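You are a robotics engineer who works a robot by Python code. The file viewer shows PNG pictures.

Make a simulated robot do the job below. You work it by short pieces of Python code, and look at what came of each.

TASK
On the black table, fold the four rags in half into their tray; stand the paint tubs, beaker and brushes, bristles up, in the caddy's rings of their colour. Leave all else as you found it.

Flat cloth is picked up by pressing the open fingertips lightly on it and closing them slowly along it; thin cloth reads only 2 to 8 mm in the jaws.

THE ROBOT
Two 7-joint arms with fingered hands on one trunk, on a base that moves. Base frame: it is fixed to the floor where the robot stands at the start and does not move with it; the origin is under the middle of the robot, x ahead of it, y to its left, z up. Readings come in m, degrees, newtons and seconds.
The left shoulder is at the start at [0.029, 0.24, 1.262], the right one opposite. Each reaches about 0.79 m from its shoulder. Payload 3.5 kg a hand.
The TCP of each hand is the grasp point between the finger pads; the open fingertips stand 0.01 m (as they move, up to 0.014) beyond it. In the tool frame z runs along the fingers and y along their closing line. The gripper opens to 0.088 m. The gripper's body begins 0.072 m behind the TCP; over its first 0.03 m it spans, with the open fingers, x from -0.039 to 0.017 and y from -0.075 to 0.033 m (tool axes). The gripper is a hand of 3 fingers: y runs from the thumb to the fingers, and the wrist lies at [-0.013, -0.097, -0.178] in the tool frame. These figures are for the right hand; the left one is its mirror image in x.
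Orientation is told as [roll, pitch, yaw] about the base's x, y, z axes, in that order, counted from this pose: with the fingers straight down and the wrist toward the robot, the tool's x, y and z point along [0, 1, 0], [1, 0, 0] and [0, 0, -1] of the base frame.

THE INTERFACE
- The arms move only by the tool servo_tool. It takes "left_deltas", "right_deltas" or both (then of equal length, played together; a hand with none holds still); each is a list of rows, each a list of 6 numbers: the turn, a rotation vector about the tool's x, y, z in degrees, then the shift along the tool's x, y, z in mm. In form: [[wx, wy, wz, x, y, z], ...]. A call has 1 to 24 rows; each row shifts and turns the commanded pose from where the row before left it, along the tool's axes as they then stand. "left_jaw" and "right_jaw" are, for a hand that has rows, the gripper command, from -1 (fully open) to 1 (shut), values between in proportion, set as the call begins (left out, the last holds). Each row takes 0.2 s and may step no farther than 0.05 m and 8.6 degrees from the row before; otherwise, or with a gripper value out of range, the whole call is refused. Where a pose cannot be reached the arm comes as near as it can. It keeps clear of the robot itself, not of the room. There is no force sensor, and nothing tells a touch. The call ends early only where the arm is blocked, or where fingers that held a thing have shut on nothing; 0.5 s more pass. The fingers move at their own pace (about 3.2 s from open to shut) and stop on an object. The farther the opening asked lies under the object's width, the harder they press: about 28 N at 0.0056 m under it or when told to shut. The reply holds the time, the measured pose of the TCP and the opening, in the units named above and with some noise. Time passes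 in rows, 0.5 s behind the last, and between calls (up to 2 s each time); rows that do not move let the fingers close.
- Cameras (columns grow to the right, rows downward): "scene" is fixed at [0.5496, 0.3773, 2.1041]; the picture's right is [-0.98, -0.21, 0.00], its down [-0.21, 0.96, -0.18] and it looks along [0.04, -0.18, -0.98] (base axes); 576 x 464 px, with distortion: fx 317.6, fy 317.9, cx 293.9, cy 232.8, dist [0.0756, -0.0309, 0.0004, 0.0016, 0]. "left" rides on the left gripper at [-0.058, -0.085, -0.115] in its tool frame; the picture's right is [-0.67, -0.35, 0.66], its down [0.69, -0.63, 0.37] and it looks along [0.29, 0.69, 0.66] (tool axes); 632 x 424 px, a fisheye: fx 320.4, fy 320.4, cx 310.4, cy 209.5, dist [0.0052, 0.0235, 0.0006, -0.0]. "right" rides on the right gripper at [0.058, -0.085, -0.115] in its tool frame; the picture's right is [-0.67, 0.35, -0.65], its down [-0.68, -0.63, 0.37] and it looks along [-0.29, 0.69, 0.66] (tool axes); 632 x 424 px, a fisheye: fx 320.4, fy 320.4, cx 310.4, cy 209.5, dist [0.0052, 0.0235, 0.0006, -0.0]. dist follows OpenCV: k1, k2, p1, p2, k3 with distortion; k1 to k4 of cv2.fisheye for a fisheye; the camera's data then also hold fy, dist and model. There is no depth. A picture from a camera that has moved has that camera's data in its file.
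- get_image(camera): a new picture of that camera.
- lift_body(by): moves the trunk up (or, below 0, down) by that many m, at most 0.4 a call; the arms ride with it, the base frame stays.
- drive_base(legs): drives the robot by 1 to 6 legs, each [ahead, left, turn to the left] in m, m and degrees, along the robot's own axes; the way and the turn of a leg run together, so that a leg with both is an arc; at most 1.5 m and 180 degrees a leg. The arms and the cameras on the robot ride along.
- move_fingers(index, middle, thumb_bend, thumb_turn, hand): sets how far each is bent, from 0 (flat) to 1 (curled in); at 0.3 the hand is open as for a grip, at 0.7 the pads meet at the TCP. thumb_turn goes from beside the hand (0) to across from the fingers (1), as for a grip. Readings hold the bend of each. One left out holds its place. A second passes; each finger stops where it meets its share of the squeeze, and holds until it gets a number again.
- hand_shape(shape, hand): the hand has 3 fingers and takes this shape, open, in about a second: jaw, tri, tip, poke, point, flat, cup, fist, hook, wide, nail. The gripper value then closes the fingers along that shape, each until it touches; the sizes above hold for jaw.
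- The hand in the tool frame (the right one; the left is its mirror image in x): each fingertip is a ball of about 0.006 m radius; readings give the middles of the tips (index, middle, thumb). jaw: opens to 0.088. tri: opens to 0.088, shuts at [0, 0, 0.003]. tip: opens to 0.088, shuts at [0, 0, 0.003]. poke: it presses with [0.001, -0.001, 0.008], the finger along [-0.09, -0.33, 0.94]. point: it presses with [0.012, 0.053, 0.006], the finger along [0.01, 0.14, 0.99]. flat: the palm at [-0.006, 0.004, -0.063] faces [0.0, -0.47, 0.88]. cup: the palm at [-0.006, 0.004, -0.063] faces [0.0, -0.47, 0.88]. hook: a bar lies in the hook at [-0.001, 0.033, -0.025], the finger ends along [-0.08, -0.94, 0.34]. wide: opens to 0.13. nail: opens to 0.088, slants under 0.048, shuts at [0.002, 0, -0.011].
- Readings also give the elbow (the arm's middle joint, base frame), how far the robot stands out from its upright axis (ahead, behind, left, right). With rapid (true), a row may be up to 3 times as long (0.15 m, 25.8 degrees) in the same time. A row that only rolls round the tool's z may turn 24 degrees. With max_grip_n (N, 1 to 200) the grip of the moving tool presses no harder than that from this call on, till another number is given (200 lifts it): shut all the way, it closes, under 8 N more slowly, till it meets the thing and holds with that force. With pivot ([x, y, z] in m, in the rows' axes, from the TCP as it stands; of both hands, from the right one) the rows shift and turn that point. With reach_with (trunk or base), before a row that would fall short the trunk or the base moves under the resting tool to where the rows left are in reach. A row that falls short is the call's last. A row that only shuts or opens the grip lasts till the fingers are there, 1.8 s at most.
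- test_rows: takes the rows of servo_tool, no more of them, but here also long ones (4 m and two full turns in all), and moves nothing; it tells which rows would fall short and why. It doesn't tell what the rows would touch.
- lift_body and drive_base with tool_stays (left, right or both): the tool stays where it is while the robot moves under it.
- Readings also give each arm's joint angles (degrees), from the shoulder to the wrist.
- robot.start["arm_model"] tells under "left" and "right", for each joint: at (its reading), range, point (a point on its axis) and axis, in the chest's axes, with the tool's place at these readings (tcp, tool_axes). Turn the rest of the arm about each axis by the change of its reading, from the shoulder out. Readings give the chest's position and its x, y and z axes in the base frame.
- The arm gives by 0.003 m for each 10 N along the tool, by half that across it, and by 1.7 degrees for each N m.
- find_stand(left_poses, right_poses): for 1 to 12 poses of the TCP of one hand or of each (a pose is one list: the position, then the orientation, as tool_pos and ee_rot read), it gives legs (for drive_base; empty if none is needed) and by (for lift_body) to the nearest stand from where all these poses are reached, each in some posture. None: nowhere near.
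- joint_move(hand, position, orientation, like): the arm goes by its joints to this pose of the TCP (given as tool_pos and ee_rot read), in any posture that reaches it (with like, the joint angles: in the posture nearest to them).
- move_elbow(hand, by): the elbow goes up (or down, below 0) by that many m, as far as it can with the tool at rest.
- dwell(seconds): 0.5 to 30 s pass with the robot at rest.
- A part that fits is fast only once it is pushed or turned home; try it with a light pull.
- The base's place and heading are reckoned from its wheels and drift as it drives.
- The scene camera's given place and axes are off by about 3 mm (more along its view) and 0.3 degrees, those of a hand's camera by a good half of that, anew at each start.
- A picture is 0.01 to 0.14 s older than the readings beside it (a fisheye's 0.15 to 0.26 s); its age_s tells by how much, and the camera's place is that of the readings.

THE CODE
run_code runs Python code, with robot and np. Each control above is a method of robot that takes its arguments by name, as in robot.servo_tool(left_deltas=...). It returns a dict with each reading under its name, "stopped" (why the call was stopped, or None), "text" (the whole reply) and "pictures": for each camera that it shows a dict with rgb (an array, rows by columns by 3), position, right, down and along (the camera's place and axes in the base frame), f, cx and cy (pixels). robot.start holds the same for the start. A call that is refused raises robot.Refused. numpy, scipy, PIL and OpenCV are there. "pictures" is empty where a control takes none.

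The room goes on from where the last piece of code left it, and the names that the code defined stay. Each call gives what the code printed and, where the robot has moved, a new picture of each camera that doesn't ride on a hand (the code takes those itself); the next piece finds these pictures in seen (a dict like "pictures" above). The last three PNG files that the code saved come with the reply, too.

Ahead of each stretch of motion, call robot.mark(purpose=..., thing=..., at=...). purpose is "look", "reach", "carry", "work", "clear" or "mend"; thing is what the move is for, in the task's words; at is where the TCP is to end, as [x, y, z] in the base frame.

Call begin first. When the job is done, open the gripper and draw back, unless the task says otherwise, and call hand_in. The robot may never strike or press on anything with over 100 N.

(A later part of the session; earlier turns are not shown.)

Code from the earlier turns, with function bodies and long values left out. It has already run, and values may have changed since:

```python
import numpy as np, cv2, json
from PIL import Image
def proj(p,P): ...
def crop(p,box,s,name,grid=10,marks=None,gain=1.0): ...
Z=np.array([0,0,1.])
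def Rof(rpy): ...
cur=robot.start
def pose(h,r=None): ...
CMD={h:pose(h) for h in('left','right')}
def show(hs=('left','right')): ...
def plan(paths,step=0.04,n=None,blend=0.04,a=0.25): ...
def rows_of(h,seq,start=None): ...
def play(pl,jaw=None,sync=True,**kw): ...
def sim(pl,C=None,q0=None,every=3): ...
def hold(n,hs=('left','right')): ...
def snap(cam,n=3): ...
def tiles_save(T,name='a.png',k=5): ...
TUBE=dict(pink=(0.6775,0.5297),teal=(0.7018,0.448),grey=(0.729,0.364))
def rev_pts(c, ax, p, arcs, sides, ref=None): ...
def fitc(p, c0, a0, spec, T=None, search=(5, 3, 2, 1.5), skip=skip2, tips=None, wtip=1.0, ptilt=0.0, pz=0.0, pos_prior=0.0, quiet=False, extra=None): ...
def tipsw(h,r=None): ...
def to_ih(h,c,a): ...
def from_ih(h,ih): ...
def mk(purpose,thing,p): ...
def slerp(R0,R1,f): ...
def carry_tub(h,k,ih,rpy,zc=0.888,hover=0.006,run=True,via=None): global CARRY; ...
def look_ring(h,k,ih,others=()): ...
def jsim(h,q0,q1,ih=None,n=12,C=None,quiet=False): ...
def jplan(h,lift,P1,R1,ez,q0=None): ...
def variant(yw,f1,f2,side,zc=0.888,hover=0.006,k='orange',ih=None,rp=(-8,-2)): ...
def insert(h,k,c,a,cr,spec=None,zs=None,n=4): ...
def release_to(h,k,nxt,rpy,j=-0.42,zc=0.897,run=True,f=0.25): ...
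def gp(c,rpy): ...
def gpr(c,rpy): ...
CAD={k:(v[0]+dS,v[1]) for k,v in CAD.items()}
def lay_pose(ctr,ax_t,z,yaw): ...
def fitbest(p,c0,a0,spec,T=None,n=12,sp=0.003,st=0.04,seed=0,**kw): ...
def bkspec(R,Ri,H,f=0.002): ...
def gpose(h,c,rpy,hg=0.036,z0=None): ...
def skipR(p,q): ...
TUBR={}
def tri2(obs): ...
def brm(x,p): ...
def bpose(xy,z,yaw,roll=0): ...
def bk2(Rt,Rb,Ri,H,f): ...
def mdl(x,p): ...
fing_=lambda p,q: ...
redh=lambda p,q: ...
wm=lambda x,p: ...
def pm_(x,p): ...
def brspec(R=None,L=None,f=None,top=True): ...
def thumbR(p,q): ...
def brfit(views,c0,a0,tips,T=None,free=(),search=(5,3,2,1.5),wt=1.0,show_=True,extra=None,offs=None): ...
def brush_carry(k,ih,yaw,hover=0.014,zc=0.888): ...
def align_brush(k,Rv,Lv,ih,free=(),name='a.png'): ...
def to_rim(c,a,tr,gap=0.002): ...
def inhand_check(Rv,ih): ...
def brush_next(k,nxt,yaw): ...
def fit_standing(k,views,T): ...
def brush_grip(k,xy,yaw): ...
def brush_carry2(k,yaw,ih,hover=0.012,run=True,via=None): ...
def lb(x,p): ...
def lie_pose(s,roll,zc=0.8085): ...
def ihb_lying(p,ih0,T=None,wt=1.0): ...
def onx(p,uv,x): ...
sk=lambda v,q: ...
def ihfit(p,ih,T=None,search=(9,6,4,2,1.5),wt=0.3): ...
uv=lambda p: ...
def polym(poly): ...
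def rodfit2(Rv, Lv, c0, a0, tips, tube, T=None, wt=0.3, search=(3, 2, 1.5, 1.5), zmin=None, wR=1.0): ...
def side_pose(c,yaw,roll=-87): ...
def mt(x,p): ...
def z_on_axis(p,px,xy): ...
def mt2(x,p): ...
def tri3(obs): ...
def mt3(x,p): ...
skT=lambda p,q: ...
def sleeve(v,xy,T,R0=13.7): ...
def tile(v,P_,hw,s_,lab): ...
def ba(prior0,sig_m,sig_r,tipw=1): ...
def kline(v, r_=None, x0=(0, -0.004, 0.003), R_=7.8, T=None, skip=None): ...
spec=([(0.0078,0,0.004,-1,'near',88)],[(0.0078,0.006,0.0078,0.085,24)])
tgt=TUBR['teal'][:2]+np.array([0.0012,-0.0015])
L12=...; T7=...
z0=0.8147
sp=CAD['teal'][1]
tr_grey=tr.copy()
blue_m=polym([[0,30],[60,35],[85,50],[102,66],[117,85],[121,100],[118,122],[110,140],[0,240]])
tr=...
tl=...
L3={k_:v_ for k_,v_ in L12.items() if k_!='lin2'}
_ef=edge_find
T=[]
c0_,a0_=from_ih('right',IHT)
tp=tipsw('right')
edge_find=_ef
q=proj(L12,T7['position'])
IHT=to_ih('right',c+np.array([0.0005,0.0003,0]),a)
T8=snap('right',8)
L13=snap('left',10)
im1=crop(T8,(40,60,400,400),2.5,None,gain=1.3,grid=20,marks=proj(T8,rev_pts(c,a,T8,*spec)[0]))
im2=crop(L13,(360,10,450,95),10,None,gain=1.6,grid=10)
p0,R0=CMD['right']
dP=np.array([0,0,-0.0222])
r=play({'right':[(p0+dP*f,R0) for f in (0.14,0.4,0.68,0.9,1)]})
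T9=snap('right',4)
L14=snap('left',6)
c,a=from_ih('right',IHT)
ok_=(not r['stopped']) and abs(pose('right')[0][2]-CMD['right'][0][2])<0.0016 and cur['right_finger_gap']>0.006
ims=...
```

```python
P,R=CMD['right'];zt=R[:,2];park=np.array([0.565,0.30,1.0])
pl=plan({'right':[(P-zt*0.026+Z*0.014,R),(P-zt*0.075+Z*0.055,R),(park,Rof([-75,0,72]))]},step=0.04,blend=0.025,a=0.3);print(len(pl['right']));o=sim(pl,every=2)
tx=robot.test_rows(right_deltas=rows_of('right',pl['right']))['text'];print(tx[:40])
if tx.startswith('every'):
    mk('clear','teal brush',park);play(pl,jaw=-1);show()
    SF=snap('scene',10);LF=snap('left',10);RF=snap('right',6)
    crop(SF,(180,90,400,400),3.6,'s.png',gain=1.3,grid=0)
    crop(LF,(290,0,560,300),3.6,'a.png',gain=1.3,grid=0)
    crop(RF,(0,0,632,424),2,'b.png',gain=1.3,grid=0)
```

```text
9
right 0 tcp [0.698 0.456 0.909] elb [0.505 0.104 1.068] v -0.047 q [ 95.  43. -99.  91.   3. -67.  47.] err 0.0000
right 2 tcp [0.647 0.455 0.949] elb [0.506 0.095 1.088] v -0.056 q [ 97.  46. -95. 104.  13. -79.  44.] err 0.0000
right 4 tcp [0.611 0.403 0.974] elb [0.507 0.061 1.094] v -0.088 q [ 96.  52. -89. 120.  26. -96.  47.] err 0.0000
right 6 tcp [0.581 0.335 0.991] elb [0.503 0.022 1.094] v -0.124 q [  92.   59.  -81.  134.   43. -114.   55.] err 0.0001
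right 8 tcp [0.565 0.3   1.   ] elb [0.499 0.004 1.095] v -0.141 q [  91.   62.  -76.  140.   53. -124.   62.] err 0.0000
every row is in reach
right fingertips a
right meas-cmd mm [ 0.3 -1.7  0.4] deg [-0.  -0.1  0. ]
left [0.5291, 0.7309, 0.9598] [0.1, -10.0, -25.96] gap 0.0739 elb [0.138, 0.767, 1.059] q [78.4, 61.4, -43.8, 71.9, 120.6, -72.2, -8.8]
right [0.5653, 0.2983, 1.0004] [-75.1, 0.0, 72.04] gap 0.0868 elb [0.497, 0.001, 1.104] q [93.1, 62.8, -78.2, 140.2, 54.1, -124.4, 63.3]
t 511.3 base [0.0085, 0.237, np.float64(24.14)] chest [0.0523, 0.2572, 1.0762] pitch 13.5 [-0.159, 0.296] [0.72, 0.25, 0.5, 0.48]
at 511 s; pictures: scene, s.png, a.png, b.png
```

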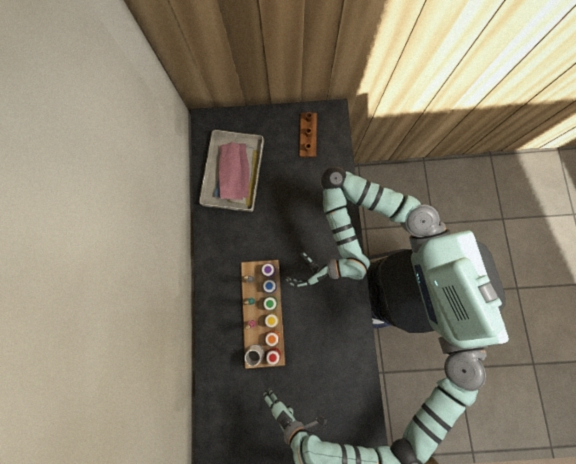

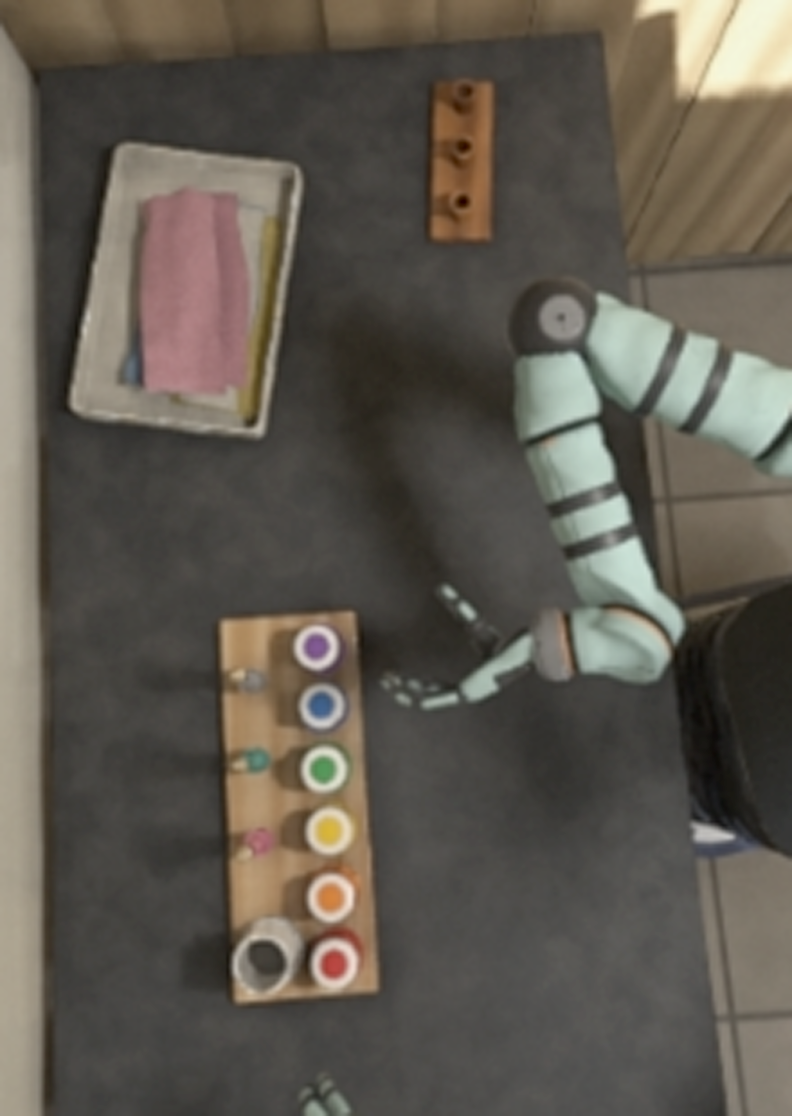

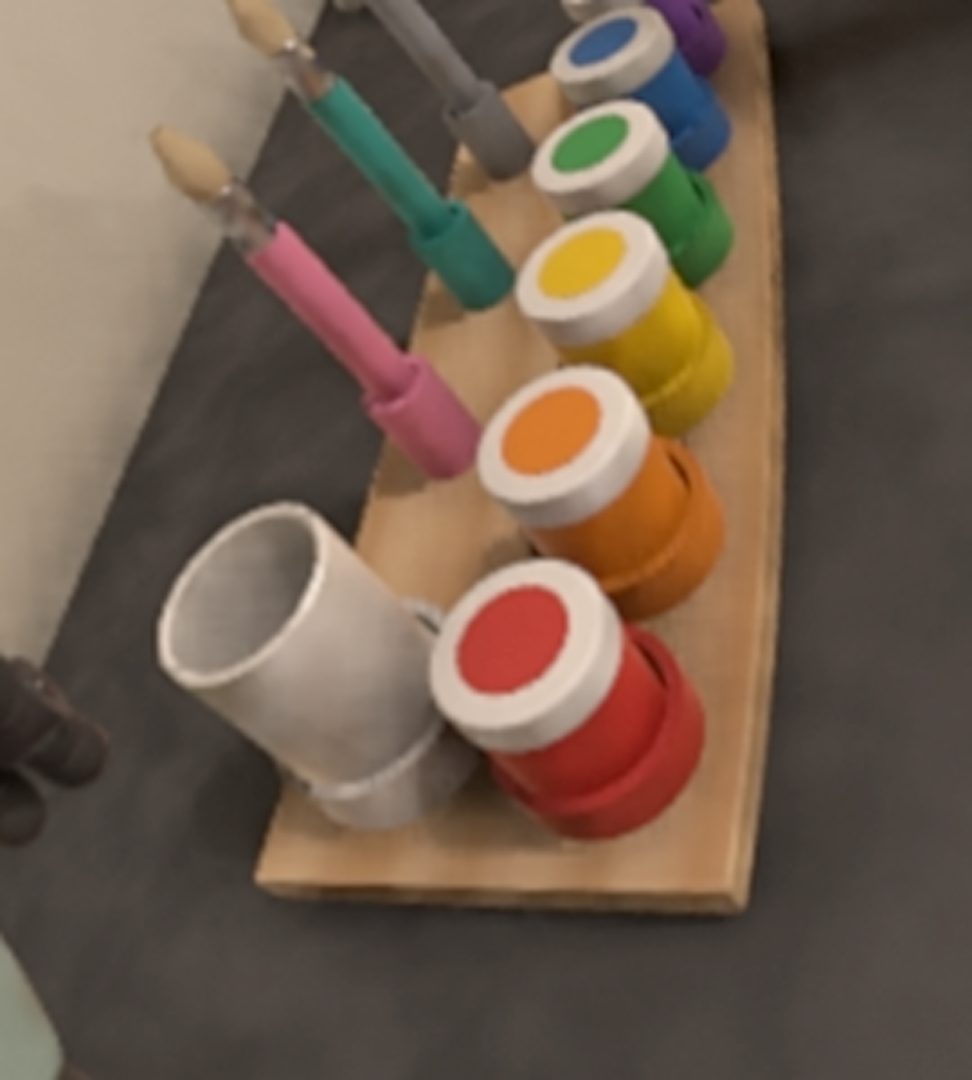

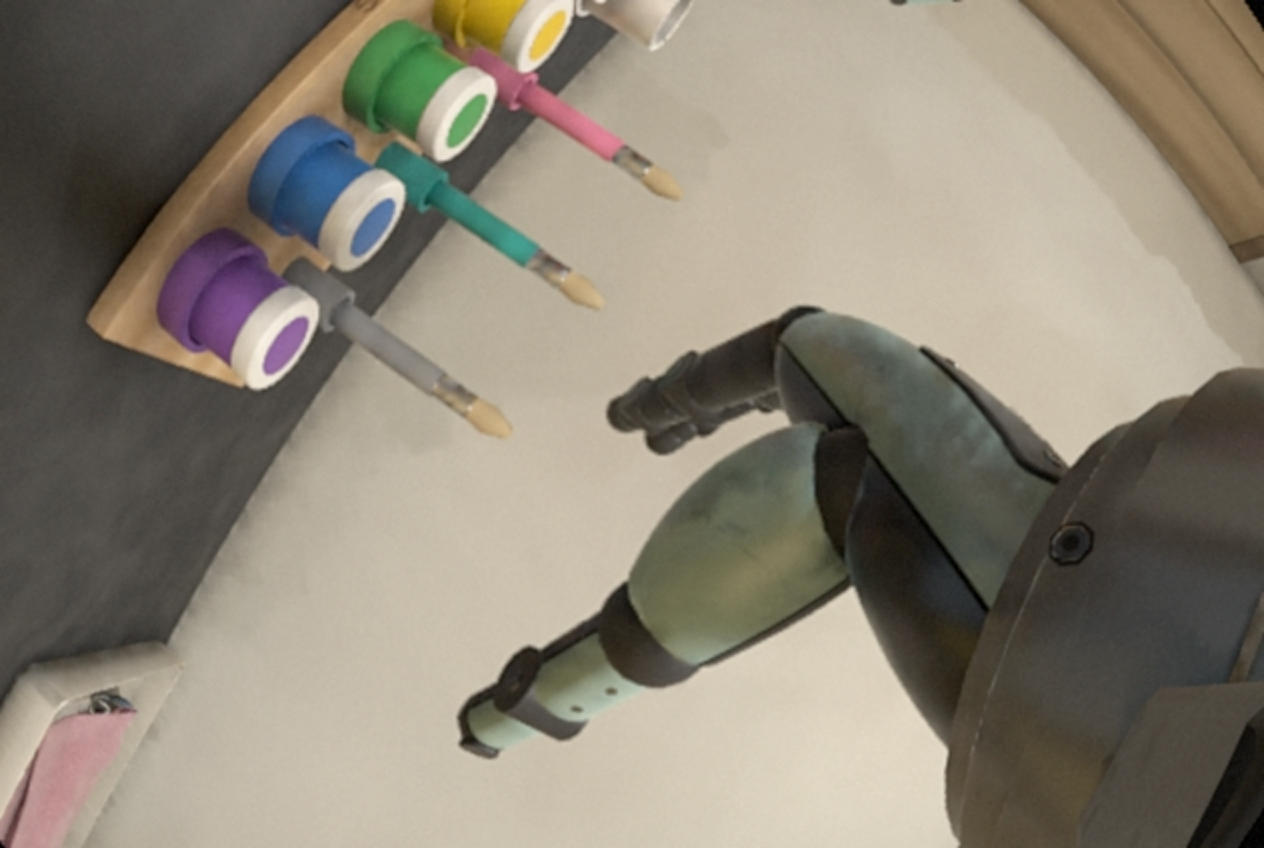

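```python
S0=robot.start['pictures']['scene']
Image.fromarray(np.hstack([crop(S0,(170,80,400,464),3,None,gain=1.3,grid=20),crop(SF,(170,80,400,464),3,None,gain=1.3,grid=20)])).save('s.png')
for k_,px,xy in (('grey',(255,215.5),tr_grey[:2]),('teal',(301.5,152),tr[:2]),('pink',(340,97.5),TUBR['pink'][:2])):
    print(k_,'bristle tip z %.4f'%z_on_axis(RF,px,np.array(xy)))
crop(SF,(190,120,275,220),9,'a.png',gain=1.2,grid=0)
```

```text
grey bristle tip z 0.9667
teal bristle tip z 0.9682
pink bristle tip z 0.9667
at 511 s; pictures: s.png, a.png
```

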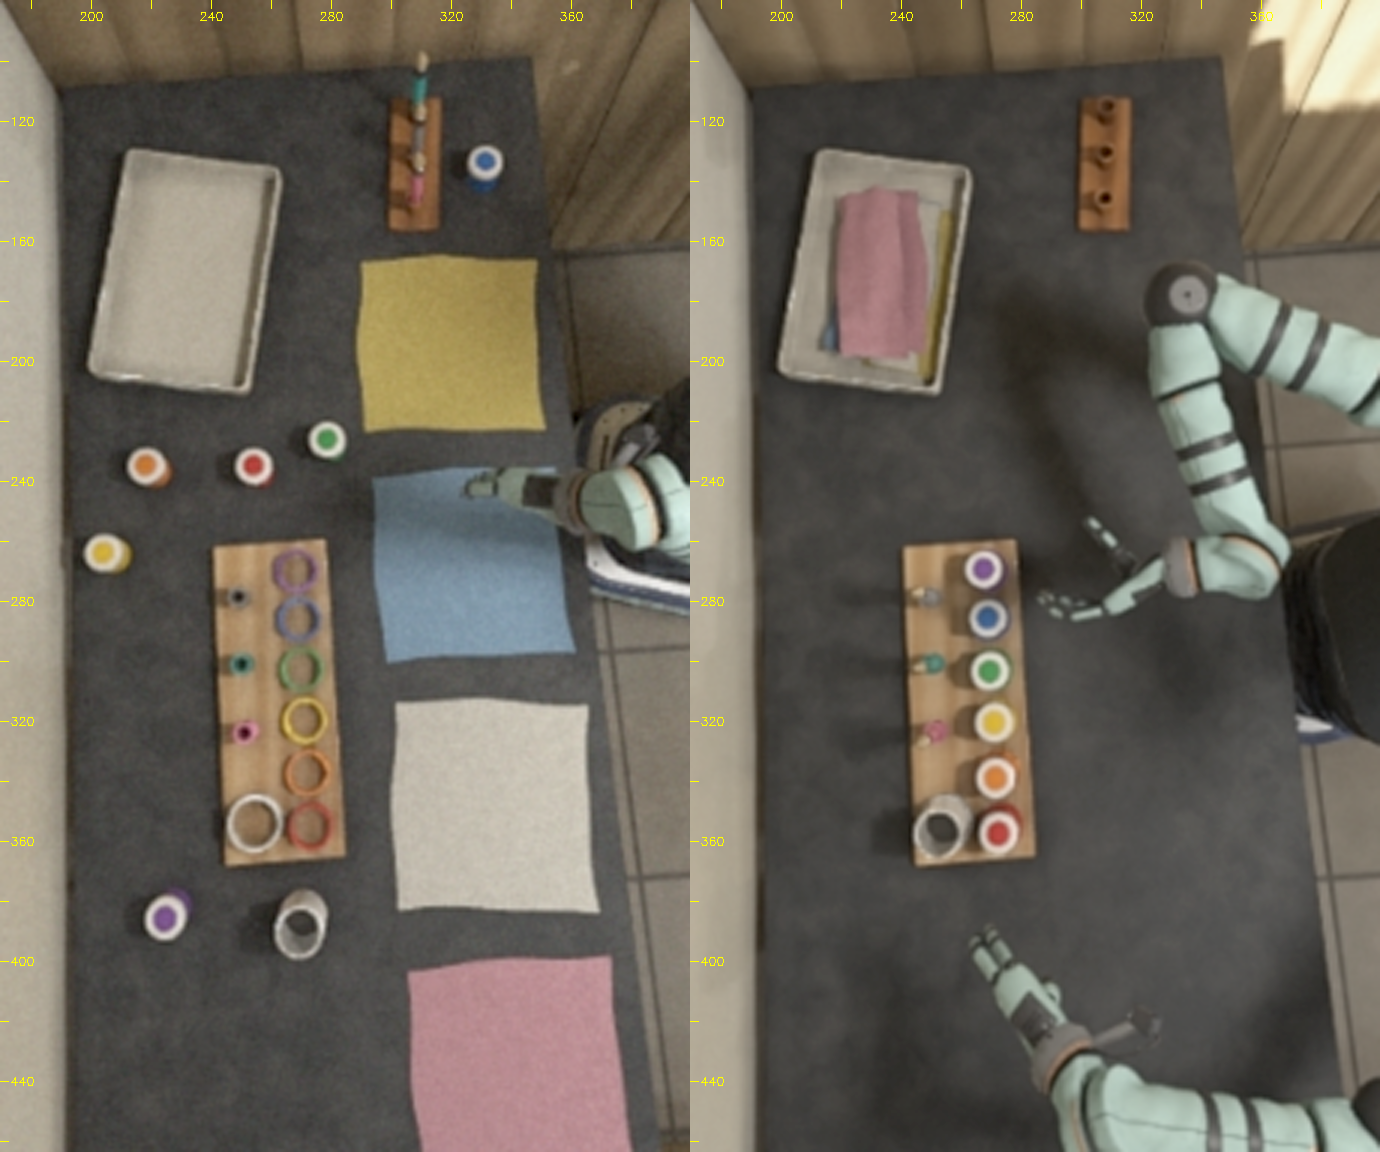

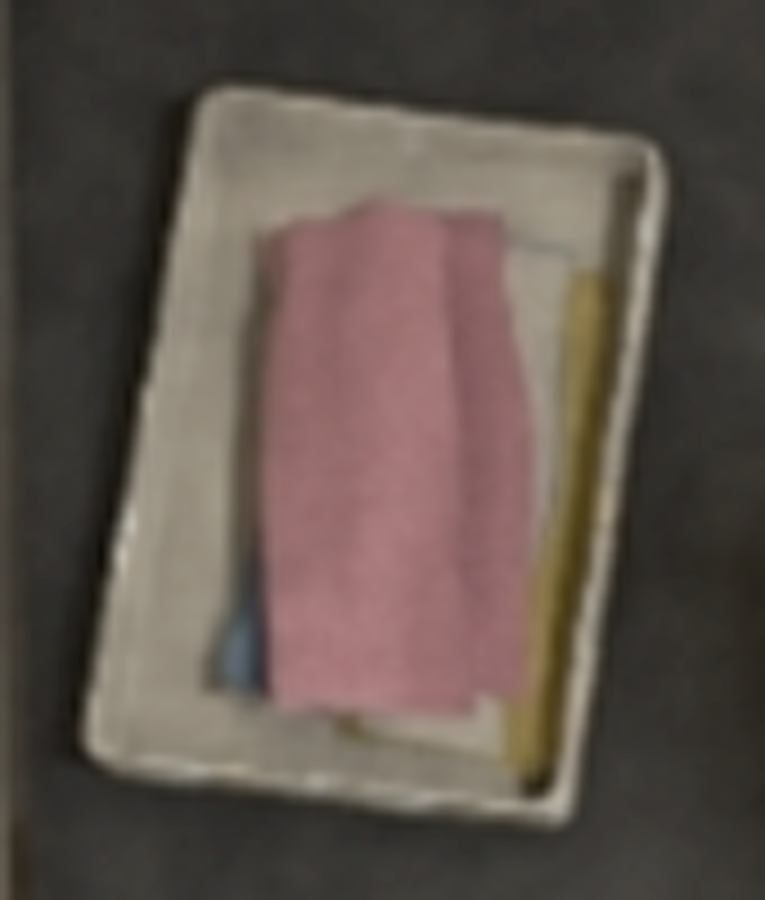

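Request:
hand_in()

```text
Handed in.
```

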